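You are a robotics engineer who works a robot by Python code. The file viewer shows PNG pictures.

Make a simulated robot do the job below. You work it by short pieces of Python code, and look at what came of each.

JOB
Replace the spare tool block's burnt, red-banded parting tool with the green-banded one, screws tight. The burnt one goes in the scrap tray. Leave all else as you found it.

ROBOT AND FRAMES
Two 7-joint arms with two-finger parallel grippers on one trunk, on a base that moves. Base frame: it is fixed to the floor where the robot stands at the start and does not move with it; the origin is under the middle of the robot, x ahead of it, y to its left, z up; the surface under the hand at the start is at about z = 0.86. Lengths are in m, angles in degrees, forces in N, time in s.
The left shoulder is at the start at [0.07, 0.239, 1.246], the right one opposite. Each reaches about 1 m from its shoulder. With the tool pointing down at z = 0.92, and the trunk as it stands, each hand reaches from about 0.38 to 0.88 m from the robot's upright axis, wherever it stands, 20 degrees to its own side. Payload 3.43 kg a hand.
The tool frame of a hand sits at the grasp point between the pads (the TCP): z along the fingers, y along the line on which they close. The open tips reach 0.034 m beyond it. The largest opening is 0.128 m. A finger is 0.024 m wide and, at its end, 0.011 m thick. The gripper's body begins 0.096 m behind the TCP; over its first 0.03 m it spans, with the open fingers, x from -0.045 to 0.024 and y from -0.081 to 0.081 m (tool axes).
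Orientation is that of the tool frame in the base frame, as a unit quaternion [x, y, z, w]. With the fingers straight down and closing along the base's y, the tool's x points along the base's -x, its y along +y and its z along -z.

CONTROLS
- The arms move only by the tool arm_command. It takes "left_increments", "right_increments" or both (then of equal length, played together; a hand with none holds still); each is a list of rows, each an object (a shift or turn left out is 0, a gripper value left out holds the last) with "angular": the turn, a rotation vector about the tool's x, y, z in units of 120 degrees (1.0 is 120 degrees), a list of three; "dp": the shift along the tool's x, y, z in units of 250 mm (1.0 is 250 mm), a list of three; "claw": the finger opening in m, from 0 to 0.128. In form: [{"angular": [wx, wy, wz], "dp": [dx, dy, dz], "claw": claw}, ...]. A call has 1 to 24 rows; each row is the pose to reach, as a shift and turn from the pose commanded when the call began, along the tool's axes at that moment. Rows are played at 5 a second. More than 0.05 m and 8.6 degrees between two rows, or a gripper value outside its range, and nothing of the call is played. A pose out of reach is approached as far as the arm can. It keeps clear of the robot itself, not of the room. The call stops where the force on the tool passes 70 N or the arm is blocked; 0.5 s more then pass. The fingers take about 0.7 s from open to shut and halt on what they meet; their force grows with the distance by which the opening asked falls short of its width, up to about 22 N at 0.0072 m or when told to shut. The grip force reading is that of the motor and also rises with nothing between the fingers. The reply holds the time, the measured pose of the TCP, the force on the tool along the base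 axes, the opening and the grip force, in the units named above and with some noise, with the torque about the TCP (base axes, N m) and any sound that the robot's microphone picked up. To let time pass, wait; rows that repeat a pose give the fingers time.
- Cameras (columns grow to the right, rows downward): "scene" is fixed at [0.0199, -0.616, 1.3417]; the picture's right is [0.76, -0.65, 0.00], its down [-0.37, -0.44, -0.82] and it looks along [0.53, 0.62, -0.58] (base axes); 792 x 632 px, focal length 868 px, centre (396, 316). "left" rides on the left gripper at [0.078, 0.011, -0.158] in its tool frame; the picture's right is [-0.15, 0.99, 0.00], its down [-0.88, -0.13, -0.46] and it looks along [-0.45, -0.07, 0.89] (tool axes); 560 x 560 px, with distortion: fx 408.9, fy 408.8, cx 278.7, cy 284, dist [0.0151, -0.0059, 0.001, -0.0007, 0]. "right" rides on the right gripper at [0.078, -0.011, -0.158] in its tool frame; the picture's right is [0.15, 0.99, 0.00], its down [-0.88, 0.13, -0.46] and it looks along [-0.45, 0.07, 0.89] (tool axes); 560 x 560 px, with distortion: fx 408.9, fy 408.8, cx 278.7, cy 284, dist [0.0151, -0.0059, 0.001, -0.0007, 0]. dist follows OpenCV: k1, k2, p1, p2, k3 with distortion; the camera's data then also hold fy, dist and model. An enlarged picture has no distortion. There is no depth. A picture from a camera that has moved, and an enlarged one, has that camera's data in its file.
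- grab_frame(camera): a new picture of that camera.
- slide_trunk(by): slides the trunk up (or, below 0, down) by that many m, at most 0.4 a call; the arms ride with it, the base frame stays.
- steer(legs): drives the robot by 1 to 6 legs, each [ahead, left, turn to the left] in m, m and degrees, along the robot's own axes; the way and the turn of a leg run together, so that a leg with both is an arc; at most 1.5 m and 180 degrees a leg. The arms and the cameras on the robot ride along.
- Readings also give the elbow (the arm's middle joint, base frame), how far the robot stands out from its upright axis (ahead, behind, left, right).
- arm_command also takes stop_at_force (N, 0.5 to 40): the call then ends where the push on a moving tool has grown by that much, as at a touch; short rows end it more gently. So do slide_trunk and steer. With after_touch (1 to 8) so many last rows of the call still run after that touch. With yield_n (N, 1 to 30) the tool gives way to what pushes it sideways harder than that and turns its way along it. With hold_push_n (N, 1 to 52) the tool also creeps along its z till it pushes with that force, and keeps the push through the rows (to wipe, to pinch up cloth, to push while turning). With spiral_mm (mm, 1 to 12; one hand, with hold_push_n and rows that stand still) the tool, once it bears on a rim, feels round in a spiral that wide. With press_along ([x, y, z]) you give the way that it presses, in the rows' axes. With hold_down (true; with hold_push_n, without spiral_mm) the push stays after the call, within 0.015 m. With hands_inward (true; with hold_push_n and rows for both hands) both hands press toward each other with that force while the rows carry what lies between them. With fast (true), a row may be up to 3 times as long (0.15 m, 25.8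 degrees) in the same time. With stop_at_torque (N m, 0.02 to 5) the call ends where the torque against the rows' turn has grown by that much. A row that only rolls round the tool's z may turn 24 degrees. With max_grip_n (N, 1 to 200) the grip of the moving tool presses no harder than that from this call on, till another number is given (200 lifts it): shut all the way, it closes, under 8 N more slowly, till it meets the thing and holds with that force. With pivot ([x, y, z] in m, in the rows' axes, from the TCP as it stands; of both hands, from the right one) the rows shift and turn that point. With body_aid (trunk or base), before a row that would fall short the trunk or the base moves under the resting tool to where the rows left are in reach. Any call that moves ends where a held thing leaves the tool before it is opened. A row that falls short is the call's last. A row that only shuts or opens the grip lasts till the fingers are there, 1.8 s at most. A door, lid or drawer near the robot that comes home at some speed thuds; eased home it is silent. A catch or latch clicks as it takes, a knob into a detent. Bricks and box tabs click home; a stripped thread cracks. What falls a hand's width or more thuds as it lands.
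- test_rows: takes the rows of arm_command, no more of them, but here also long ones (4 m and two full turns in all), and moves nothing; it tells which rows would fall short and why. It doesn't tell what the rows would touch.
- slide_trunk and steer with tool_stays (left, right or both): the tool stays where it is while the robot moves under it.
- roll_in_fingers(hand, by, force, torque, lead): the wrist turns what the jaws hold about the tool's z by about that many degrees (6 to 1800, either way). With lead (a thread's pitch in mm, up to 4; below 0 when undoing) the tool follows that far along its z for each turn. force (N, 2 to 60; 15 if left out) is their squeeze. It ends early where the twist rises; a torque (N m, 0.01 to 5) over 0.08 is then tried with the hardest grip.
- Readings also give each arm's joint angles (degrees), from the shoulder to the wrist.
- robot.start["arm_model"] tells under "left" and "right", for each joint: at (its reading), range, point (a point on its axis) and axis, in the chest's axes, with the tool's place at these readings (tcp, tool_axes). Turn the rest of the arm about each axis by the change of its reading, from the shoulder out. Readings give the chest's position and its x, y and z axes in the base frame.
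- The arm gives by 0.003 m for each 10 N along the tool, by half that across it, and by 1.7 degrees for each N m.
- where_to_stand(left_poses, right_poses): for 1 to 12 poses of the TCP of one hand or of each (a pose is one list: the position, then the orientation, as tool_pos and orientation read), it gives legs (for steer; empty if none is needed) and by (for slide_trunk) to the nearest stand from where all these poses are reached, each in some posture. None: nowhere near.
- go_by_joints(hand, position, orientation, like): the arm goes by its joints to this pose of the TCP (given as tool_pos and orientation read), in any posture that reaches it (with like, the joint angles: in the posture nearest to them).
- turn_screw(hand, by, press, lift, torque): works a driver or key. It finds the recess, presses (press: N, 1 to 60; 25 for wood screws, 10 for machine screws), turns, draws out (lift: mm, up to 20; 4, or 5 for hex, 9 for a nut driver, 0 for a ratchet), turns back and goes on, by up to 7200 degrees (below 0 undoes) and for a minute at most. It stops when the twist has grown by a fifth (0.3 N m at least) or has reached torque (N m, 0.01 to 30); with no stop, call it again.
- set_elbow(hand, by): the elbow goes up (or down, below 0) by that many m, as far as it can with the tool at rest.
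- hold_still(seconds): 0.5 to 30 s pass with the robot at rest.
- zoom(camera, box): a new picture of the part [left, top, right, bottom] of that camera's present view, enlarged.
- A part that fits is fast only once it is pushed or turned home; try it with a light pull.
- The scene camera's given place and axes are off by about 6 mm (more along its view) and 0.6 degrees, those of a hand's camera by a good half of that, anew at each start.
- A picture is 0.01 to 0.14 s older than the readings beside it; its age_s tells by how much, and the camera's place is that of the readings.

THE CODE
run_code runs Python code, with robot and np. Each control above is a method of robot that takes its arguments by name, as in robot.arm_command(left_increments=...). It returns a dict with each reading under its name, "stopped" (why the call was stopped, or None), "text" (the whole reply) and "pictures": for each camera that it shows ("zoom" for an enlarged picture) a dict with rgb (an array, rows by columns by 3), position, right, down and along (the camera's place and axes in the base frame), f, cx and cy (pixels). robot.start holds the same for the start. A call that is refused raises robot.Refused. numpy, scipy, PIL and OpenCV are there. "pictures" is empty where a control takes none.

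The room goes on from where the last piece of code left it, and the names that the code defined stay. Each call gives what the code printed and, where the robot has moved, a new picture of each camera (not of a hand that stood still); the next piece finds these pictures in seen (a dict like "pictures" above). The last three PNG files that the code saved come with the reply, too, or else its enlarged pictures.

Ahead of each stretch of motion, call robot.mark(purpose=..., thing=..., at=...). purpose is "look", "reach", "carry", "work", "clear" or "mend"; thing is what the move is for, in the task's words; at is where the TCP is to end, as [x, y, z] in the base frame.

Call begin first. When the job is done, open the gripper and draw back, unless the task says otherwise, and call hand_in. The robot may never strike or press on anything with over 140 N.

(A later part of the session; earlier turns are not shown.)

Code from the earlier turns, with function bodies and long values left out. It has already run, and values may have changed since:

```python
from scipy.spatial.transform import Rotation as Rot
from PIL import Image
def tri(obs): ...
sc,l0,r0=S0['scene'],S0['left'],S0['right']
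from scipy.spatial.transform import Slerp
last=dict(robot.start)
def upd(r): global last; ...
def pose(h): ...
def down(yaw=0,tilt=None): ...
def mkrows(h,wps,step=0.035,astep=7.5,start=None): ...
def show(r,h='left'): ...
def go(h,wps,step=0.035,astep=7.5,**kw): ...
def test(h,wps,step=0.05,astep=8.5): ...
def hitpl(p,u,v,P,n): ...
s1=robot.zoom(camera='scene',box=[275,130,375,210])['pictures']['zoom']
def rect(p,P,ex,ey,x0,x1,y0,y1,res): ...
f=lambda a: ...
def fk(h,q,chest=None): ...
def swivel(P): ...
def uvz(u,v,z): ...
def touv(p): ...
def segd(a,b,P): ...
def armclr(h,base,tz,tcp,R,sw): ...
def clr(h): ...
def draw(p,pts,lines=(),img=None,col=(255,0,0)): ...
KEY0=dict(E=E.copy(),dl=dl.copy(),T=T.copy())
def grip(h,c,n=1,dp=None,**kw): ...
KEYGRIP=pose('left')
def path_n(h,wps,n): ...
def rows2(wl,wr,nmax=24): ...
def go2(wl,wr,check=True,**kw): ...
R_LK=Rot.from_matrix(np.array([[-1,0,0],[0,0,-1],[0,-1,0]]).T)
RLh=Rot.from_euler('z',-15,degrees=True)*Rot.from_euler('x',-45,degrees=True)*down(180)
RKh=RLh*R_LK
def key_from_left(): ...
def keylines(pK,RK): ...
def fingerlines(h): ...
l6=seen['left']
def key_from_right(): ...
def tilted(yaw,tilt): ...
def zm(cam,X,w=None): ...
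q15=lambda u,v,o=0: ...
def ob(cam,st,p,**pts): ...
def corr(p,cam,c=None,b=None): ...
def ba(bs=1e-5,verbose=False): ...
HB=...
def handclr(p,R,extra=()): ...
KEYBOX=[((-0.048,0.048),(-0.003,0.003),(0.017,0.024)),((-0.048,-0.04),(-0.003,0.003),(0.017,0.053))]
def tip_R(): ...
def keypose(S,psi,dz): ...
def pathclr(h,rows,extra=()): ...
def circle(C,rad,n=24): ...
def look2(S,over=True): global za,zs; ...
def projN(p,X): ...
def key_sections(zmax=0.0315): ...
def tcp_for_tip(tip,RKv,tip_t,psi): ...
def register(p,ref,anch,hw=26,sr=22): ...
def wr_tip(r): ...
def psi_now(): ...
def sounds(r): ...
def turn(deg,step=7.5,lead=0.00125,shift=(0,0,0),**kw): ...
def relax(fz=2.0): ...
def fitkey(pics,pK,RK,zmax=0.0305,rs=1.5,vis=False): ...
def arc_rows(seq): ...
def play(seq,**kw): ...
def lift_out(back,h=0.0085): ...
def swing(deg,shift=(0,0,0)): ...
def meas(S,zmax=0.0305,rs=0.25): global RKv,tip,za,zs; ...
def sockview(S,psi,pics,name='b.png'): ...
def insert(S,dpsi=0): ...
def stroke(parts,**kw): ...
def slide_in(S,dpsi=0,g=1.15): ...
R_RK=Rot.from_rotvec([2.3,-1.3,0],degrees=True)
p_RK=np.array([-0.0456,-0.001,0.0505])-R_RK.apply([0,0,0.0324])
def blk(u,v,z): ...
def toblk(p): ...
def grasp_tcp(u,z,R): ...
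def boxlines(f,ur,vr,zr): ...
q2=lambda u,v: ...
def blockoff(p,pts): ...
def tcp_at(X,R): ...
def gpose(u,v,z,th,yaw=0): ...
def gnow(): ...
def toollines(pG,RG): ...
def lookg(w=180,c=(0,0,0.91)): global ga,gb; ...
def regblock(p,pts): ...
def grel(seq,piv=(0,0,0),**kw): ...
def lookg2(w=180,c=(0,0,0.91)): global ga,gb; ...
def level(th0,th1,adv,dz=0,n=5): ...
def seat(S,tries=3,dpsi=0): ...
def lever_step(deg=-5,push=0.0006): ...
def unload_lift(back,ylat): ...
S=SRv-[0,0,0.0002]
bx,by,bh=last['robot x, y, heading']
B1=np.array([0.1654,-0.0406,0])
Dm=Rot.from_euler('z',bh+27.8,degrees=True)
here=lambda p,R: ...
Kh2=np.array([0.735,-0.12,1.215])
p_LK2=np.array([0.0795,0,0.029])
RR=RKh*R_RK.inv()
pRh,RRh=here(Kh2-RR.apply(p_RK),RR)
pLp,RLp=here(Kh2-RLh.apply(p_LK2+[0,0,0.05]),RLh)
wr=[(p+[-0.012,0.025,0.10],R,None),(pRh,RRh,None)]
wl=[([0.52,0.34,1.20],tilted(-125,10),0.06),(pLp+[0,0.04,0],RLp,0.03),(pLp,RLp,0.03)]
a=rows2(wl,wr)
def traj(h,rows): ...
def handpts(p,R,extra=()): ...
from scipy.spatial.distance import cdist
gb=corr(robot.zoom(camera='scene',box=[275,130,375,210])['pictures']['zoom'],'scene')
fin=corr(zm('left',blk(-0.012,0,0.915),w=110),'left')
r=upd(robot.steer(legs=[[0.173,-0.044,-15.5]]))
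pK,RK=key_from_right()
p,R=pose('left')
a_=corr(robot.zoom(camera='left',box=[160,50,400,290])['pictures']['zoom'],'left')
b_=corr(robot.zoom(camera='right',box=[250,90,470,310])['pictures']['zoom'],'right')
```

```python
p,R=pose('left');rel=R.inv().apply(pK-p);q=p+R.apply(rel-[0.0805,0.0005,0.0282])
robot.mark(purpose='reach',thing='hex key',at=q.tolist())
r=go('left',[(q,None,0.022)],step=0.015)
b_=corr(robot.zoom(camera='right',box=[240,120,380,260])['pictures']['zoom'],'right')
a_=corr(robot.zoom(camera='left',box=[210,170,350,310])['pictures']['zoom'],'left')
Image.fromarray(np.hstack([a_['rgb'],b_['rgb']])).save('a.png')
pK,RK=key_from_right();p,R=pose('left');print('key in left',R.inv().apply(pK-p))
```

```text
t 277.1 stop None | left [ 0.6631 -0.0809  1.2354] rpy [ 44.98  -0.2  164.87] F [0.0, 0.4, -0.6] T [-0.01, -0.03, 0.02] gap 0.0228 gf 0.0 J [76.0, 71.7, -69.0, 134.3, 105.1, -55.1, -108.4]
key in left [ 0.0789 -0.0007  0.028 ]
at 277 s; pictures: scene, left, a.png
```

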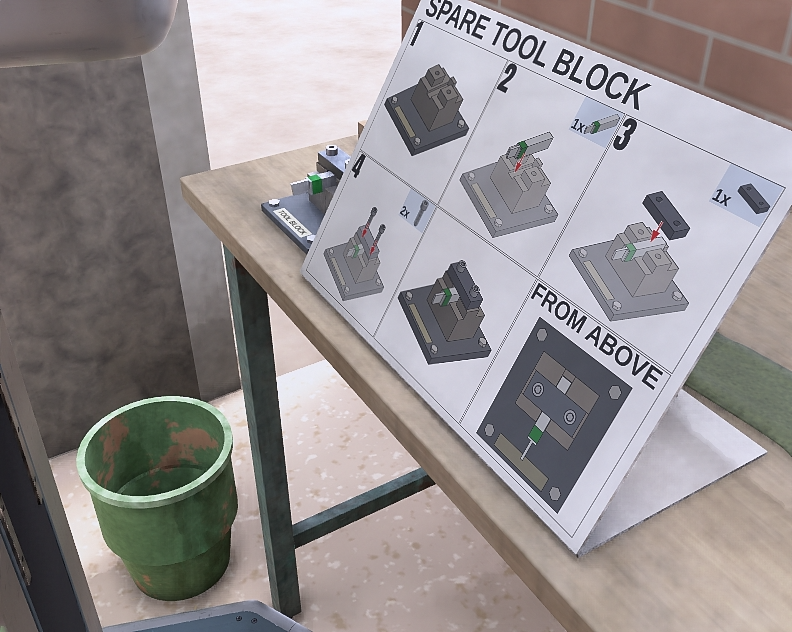

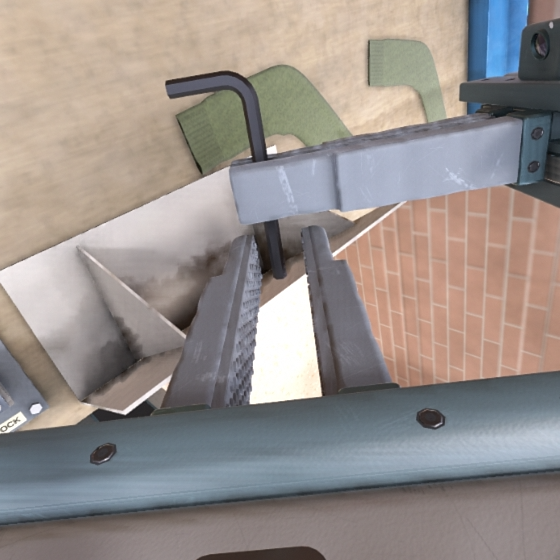

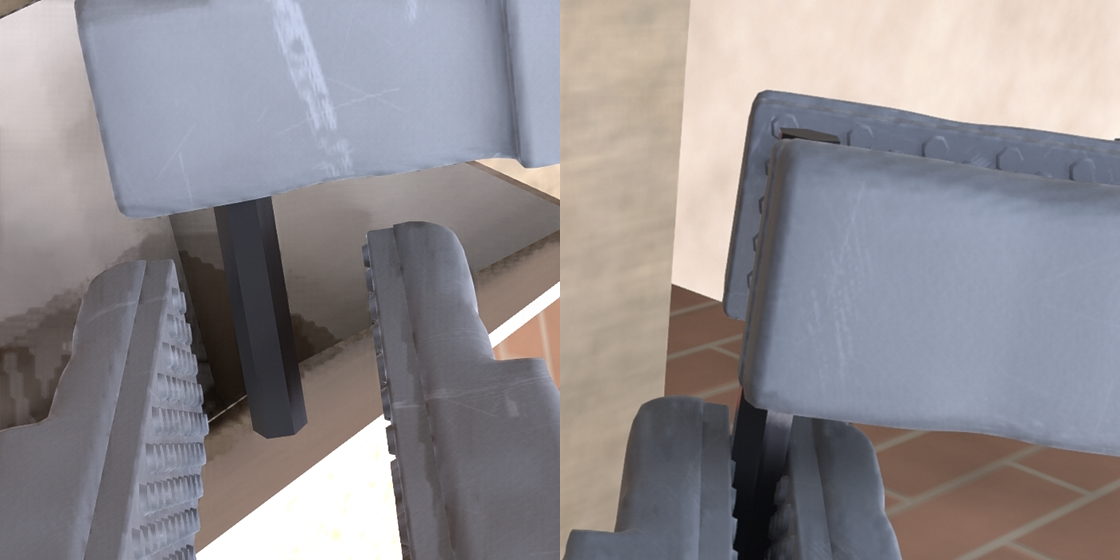

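```python
r=grip('left',0.0,n=4,dp=[0,-0.0019,0.0005]);show(r,'right')
if 0.004<r['left_finger_gap']<0.0075 and r['left_gripper_force']>18:
    p,R=pose('right');RC=(np.array([0.52,-0.31,1.25]),down(-28))
    robot.mark(purpose='clear',thing='hex key',at=RC[0].tolist())
    rows=[{'claw':0.03},{'claw':0.03},{'claw':0.03}]+mkrows('right',[(p+R.apply([0,0,-0.05]),R,0.04,0.025),(RC[0],RC[1],0.128)])
    t=robot.test_rows(right_increments=rows);print(t['text'],pathclr('right',rows[3:]).min())
    assert 'every row' in t['text']
    r=upd(robot.arm_command(right_increments=rows));show(r,'right');show(r,'left');clr('right');print(sounds(r))
    Image.fromarray(np.hstack([l6['rgb'],robot.grab_frame(camera='left')['pictures']['left']['rgb']])).save('a.png')
```

```text
t 278.0 stop None | left [ 0.6636 -0.081   1.2336] rpy [ 45.1   -0.32 165.19] F [0.9, 1.1, 1.3] T [0.02, 0.09, 0.18] gap 0.006 gf 22.3 J [75.7, 71.9, -69.1, 134.2, 105.0, -54.8, -108.4]
t 278.0 stop None | right [ 0.6875 -0.1223  1.2273] rpy [ 47.73   0.6  -14.69] F [-0.4, -0.8, -1.3] T [-0.04, -0.11, -0.12] gap 0.0051 gf 21.6 J [80.6, 15.9, -76.9, 104.1, -81.2, 56.7, -109.7]
every row is in reach 0.08036653448386971
t 281.3 stop None | right [ 0.5219 -0.3104  1.2499] rpy [  0.06   0.25 -27.66] F [0.2, -0.4, 0.2] T [0.01, -0.03, -0.01] gap 0.1277 gf 0.1 J [104.3, 27.9, -87.8, 125.4, -74.6, 89.8, -82.6]
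t 281.3 stop None | left [ 0.6638 -0.0813  1.2332] rpy [ 45.23  -0.11 165.01] F [-0.2, 0.7, -0.2] T [-0.01, 0.01, -0.01] gap 0.0059 gf 22.2 J [75.7, 71.8, -69.1, 134.1, 105.2, -54.9, -108.9]
right arm axis to board: upper 0.402 fore 0.355 wrist 0.120 swivel 4
[]
at 281 s; pictures: scene, right, left, a.png
```

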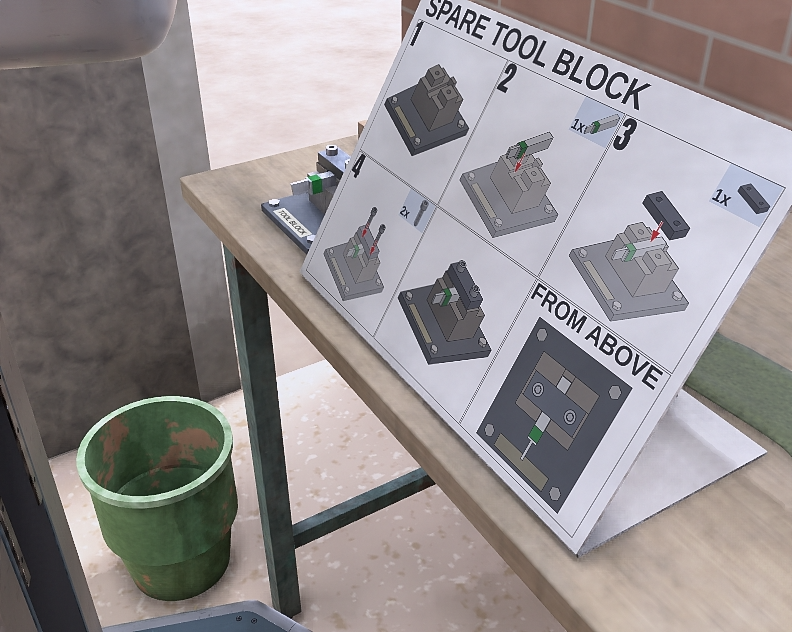

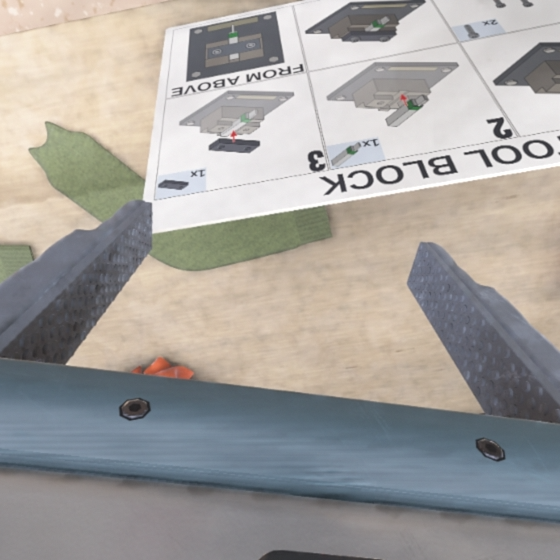

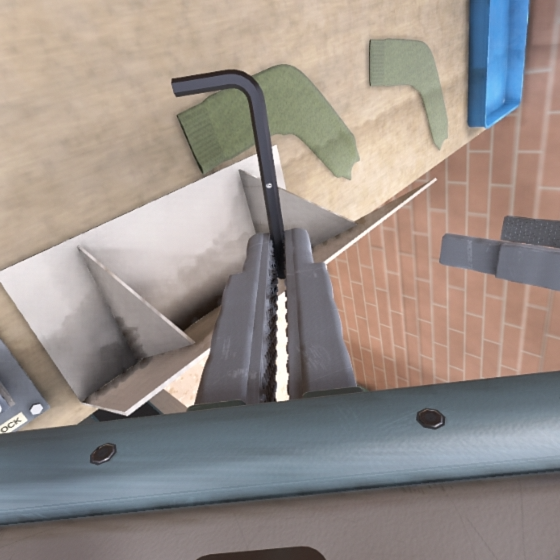

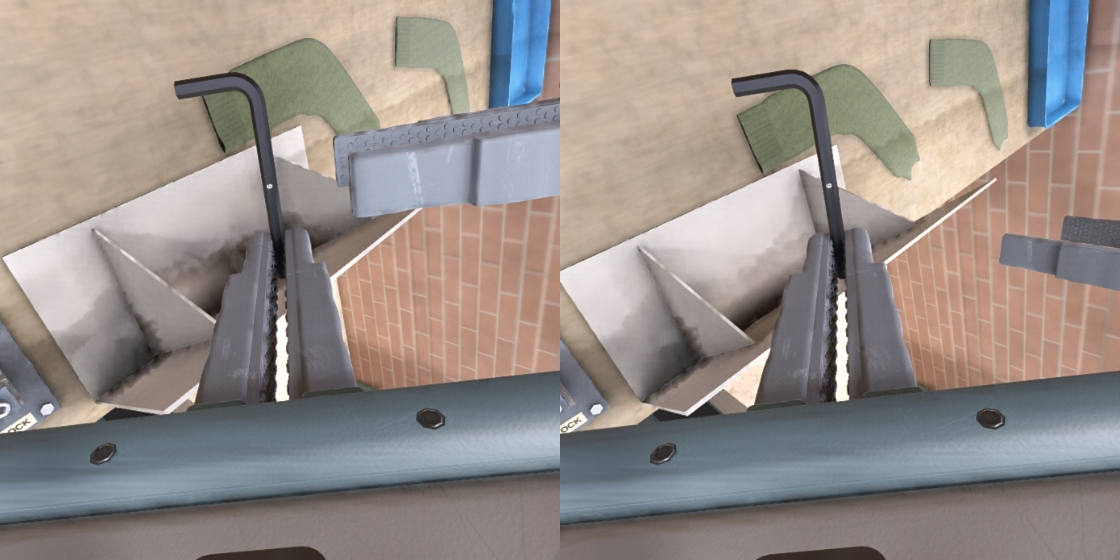

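```python
pk,Rk=KEYGRIP
print(armclr('left',last['robot x, y, heading'],0.136,pk,Rk,-12))
p,R=pose('left')
w=[([0.705,-0.17,1.12],Slerp([0,1],Rot.concatenate([R,Rk]))(0.55),None),([0.705,-0.24,1.0],Rk,None),(pk+[0,0,0.03],Rk,None),(pk+[0,0,0.008],Rk,None,0.011)]
rows=mkrows('left',w);t=robot.test_rows(left_increments=rows);print(len(rows),t['text'],pathclr('left',rows).min())
assert 'every row' in t['text'] and pathclr('left',rows).min()>0.02
robot.mark(purpose='carry',thing='hex key back to its place',at=pk.tolist())
r=go('left',w);clr('left')
r=go('left',[(pk+[0,0,-0.003],Rk,None)],step=0.0009,stop_at_force=2.5)
```

```text
(np.float64(0.588), array([0.7134, 0.0683, 1.1843]), np.float64(0.131))
16 every row is in reach 0.04397102915745467
t 285.5 stop None | left [ 0.6863 -0.2631  0.9017] rpy [   0.04    0.36 -128.92] F [0.6, 0.1, 0.6] T [-0.01, 0.0, -0.03] gap 0.0059 gf 22.0 J [66.0, 20.1, -93.3, 92.4, 66.3, -80.0, -25.8]
left arm axis to board: upper 0.151 fore 0.137 wrist 0.137 swivel -6
t 288.4 stop stopped in row 12 (left hand): the force on the tool changed by as much as was asked; the commanded pose now lies on the row's line, as far along as the tool got | left [ 0.6867 -0.2638  0.8948] rpy [  -0.1    -0.21 -128.92] F [-0.9, 0.3, 0.1] T [-0.01, 0.02, 0.0] gap 0.0059 gf 21.8 J [65.3, 20.2, -93.2, 91.6, 66.1, -79.1, -26.6]
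at 288 s; pictures: scene, left
```

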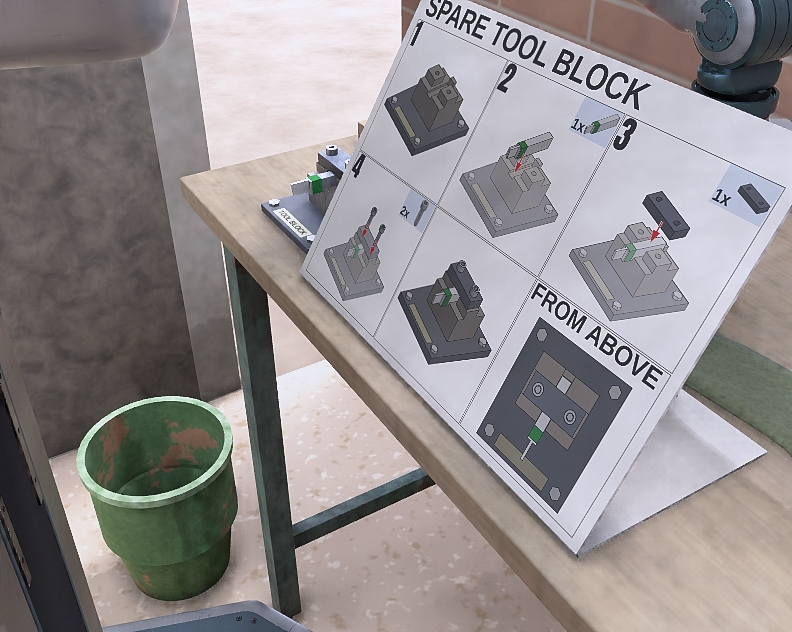

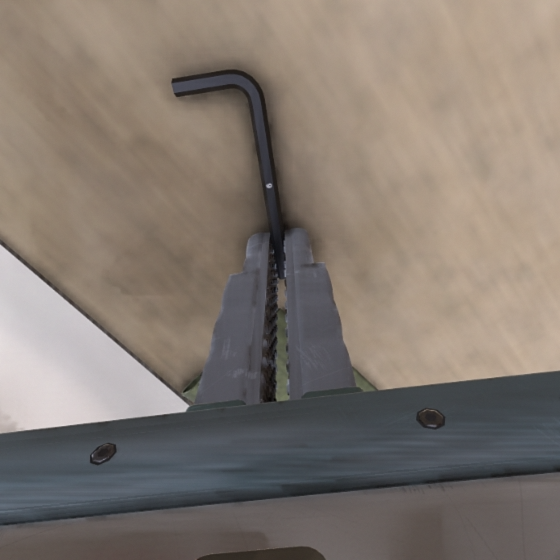

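```python
p,R=pose('left');q=np.array([0.76,-0.10,1.21])
robot.mark(purpose='clear',thing='hex key',at=q.tolist())
rows=[{'claw':0.024},{'claw':0.024},{'claw':0.024}]+mkrows('left',[(p+[0,0,0.03],R,0.024,0.015),(p+[0.02,0.03,0.12],R,0.128),(q,R,0.128)])
t=robot.test_rows(left_increments=rows);print(t['text'],pathclr('left',rows[3:]).min())
assert 'every row' in t['text']
r=upd(robot.arm_command(left_increments=rows));show(r,'left');print(sounds(r))
kz=corr(zm('left',KEY0['E']+0.05*KEY0['dl'],w=130),'left')
Image.fromarray(draw(kz,[KEY0['E'],KEY0['T']])).save('a.png')
f=robot.grab_frame(camera='scene')['pictures']['scene']
Image.fromarray(np.hstack([sc['rgb'],f['rgb']])).save('b.png')
gb=robot.zoom(camera='scene',box=[275,130,375,210])['pictures']['zoom'];Image.fromarray(gb['rgb']).save('c.png')
```

```text
every row is in reach 0.04354805351595337
t 293.1 stop None | left [ 0.7614 -0.1004  1.2092] rpy [   0.16   -0.2  -128.92] F [-0.2, -0.5, -0.1] T [-0.05, 0.0, 0.02] gap 0.1278 gf 0.2 J [88.7, 45.3, -77.6, 112.7, 93.5, -100.5, -33.3]
[]
at 293 s; pictures: scene, left, a.png, b.png, c.png
```

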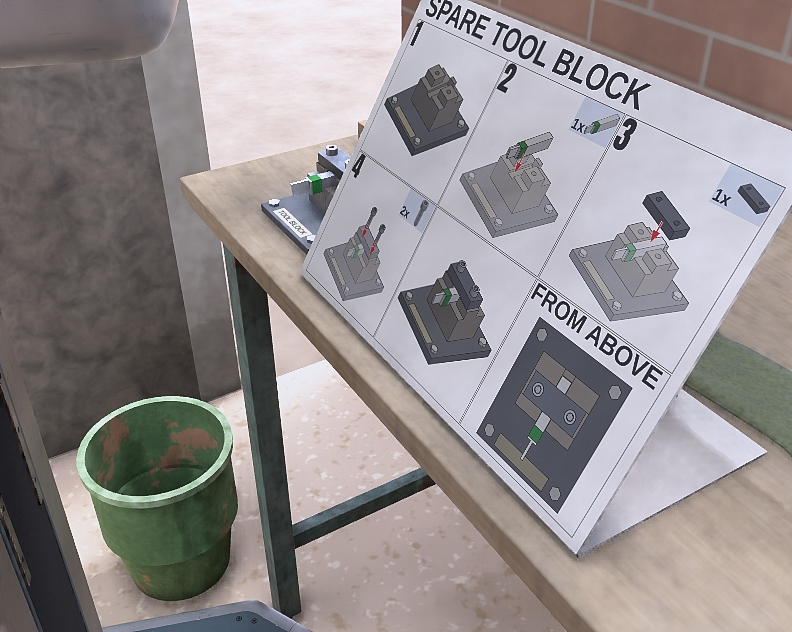

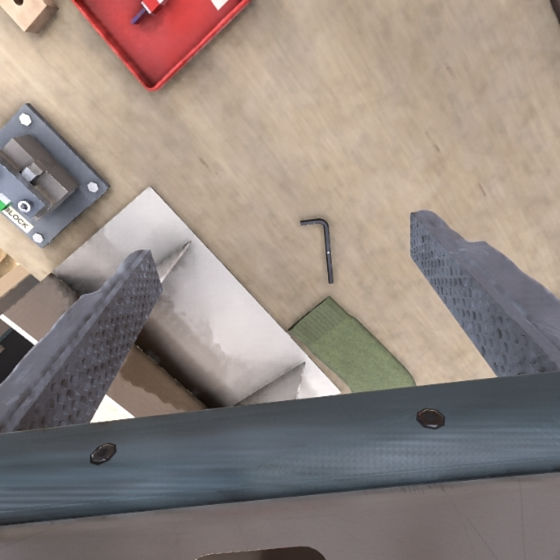

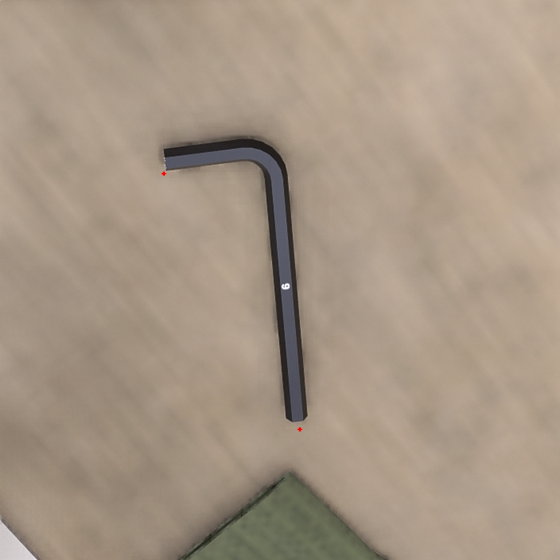

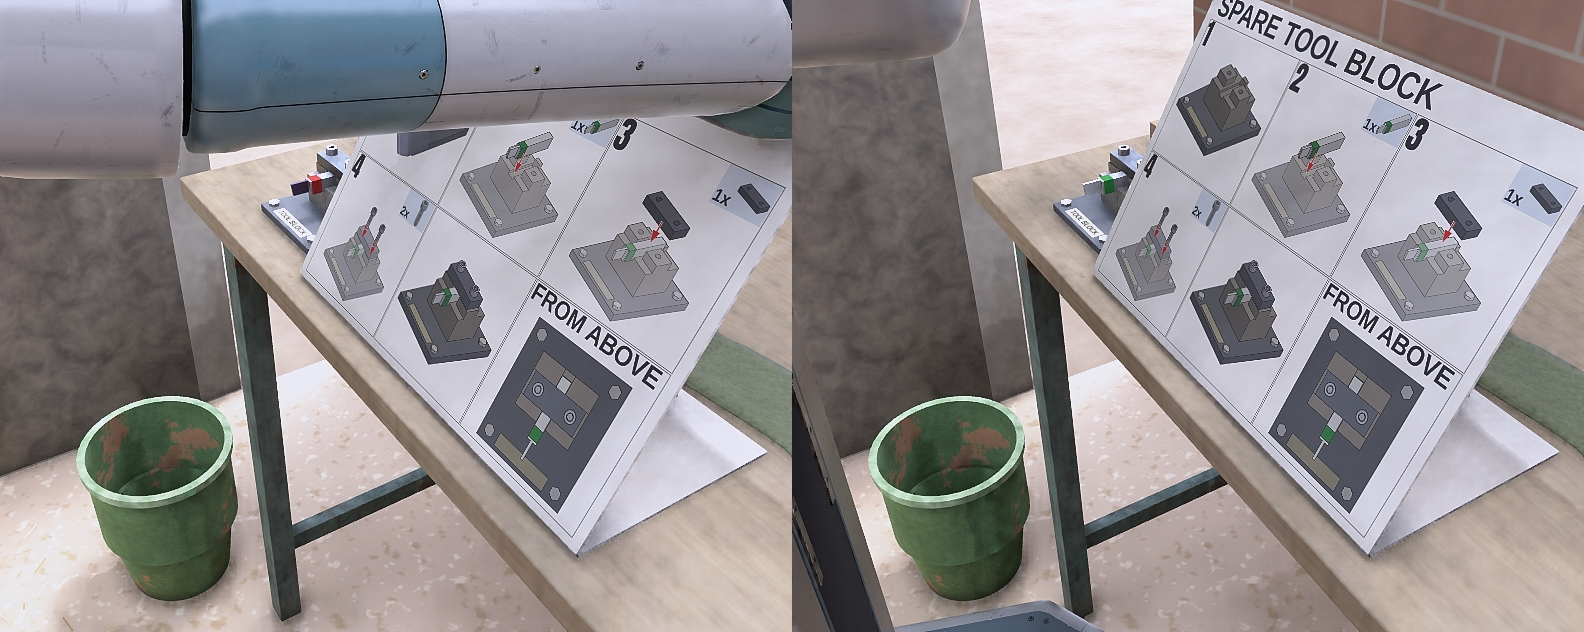

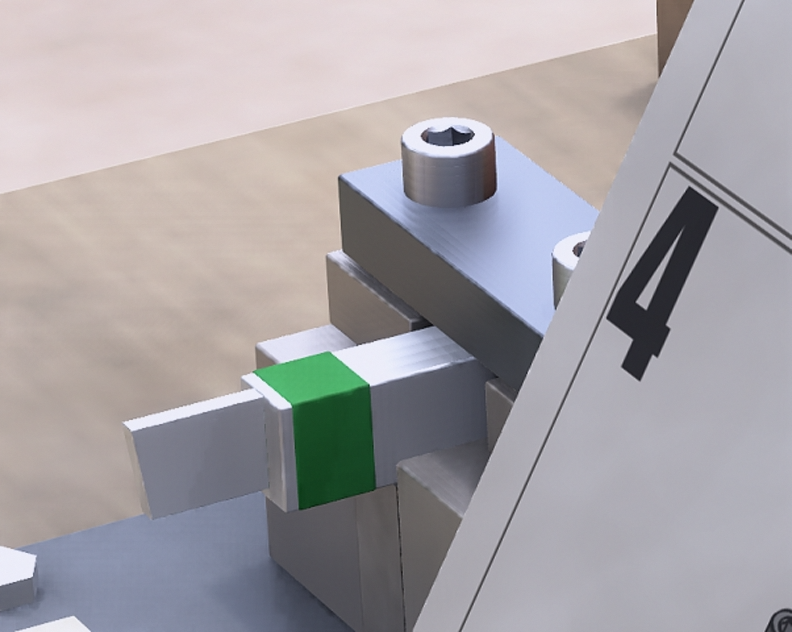

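Request:
hand_in()

```text
Handed in.
```

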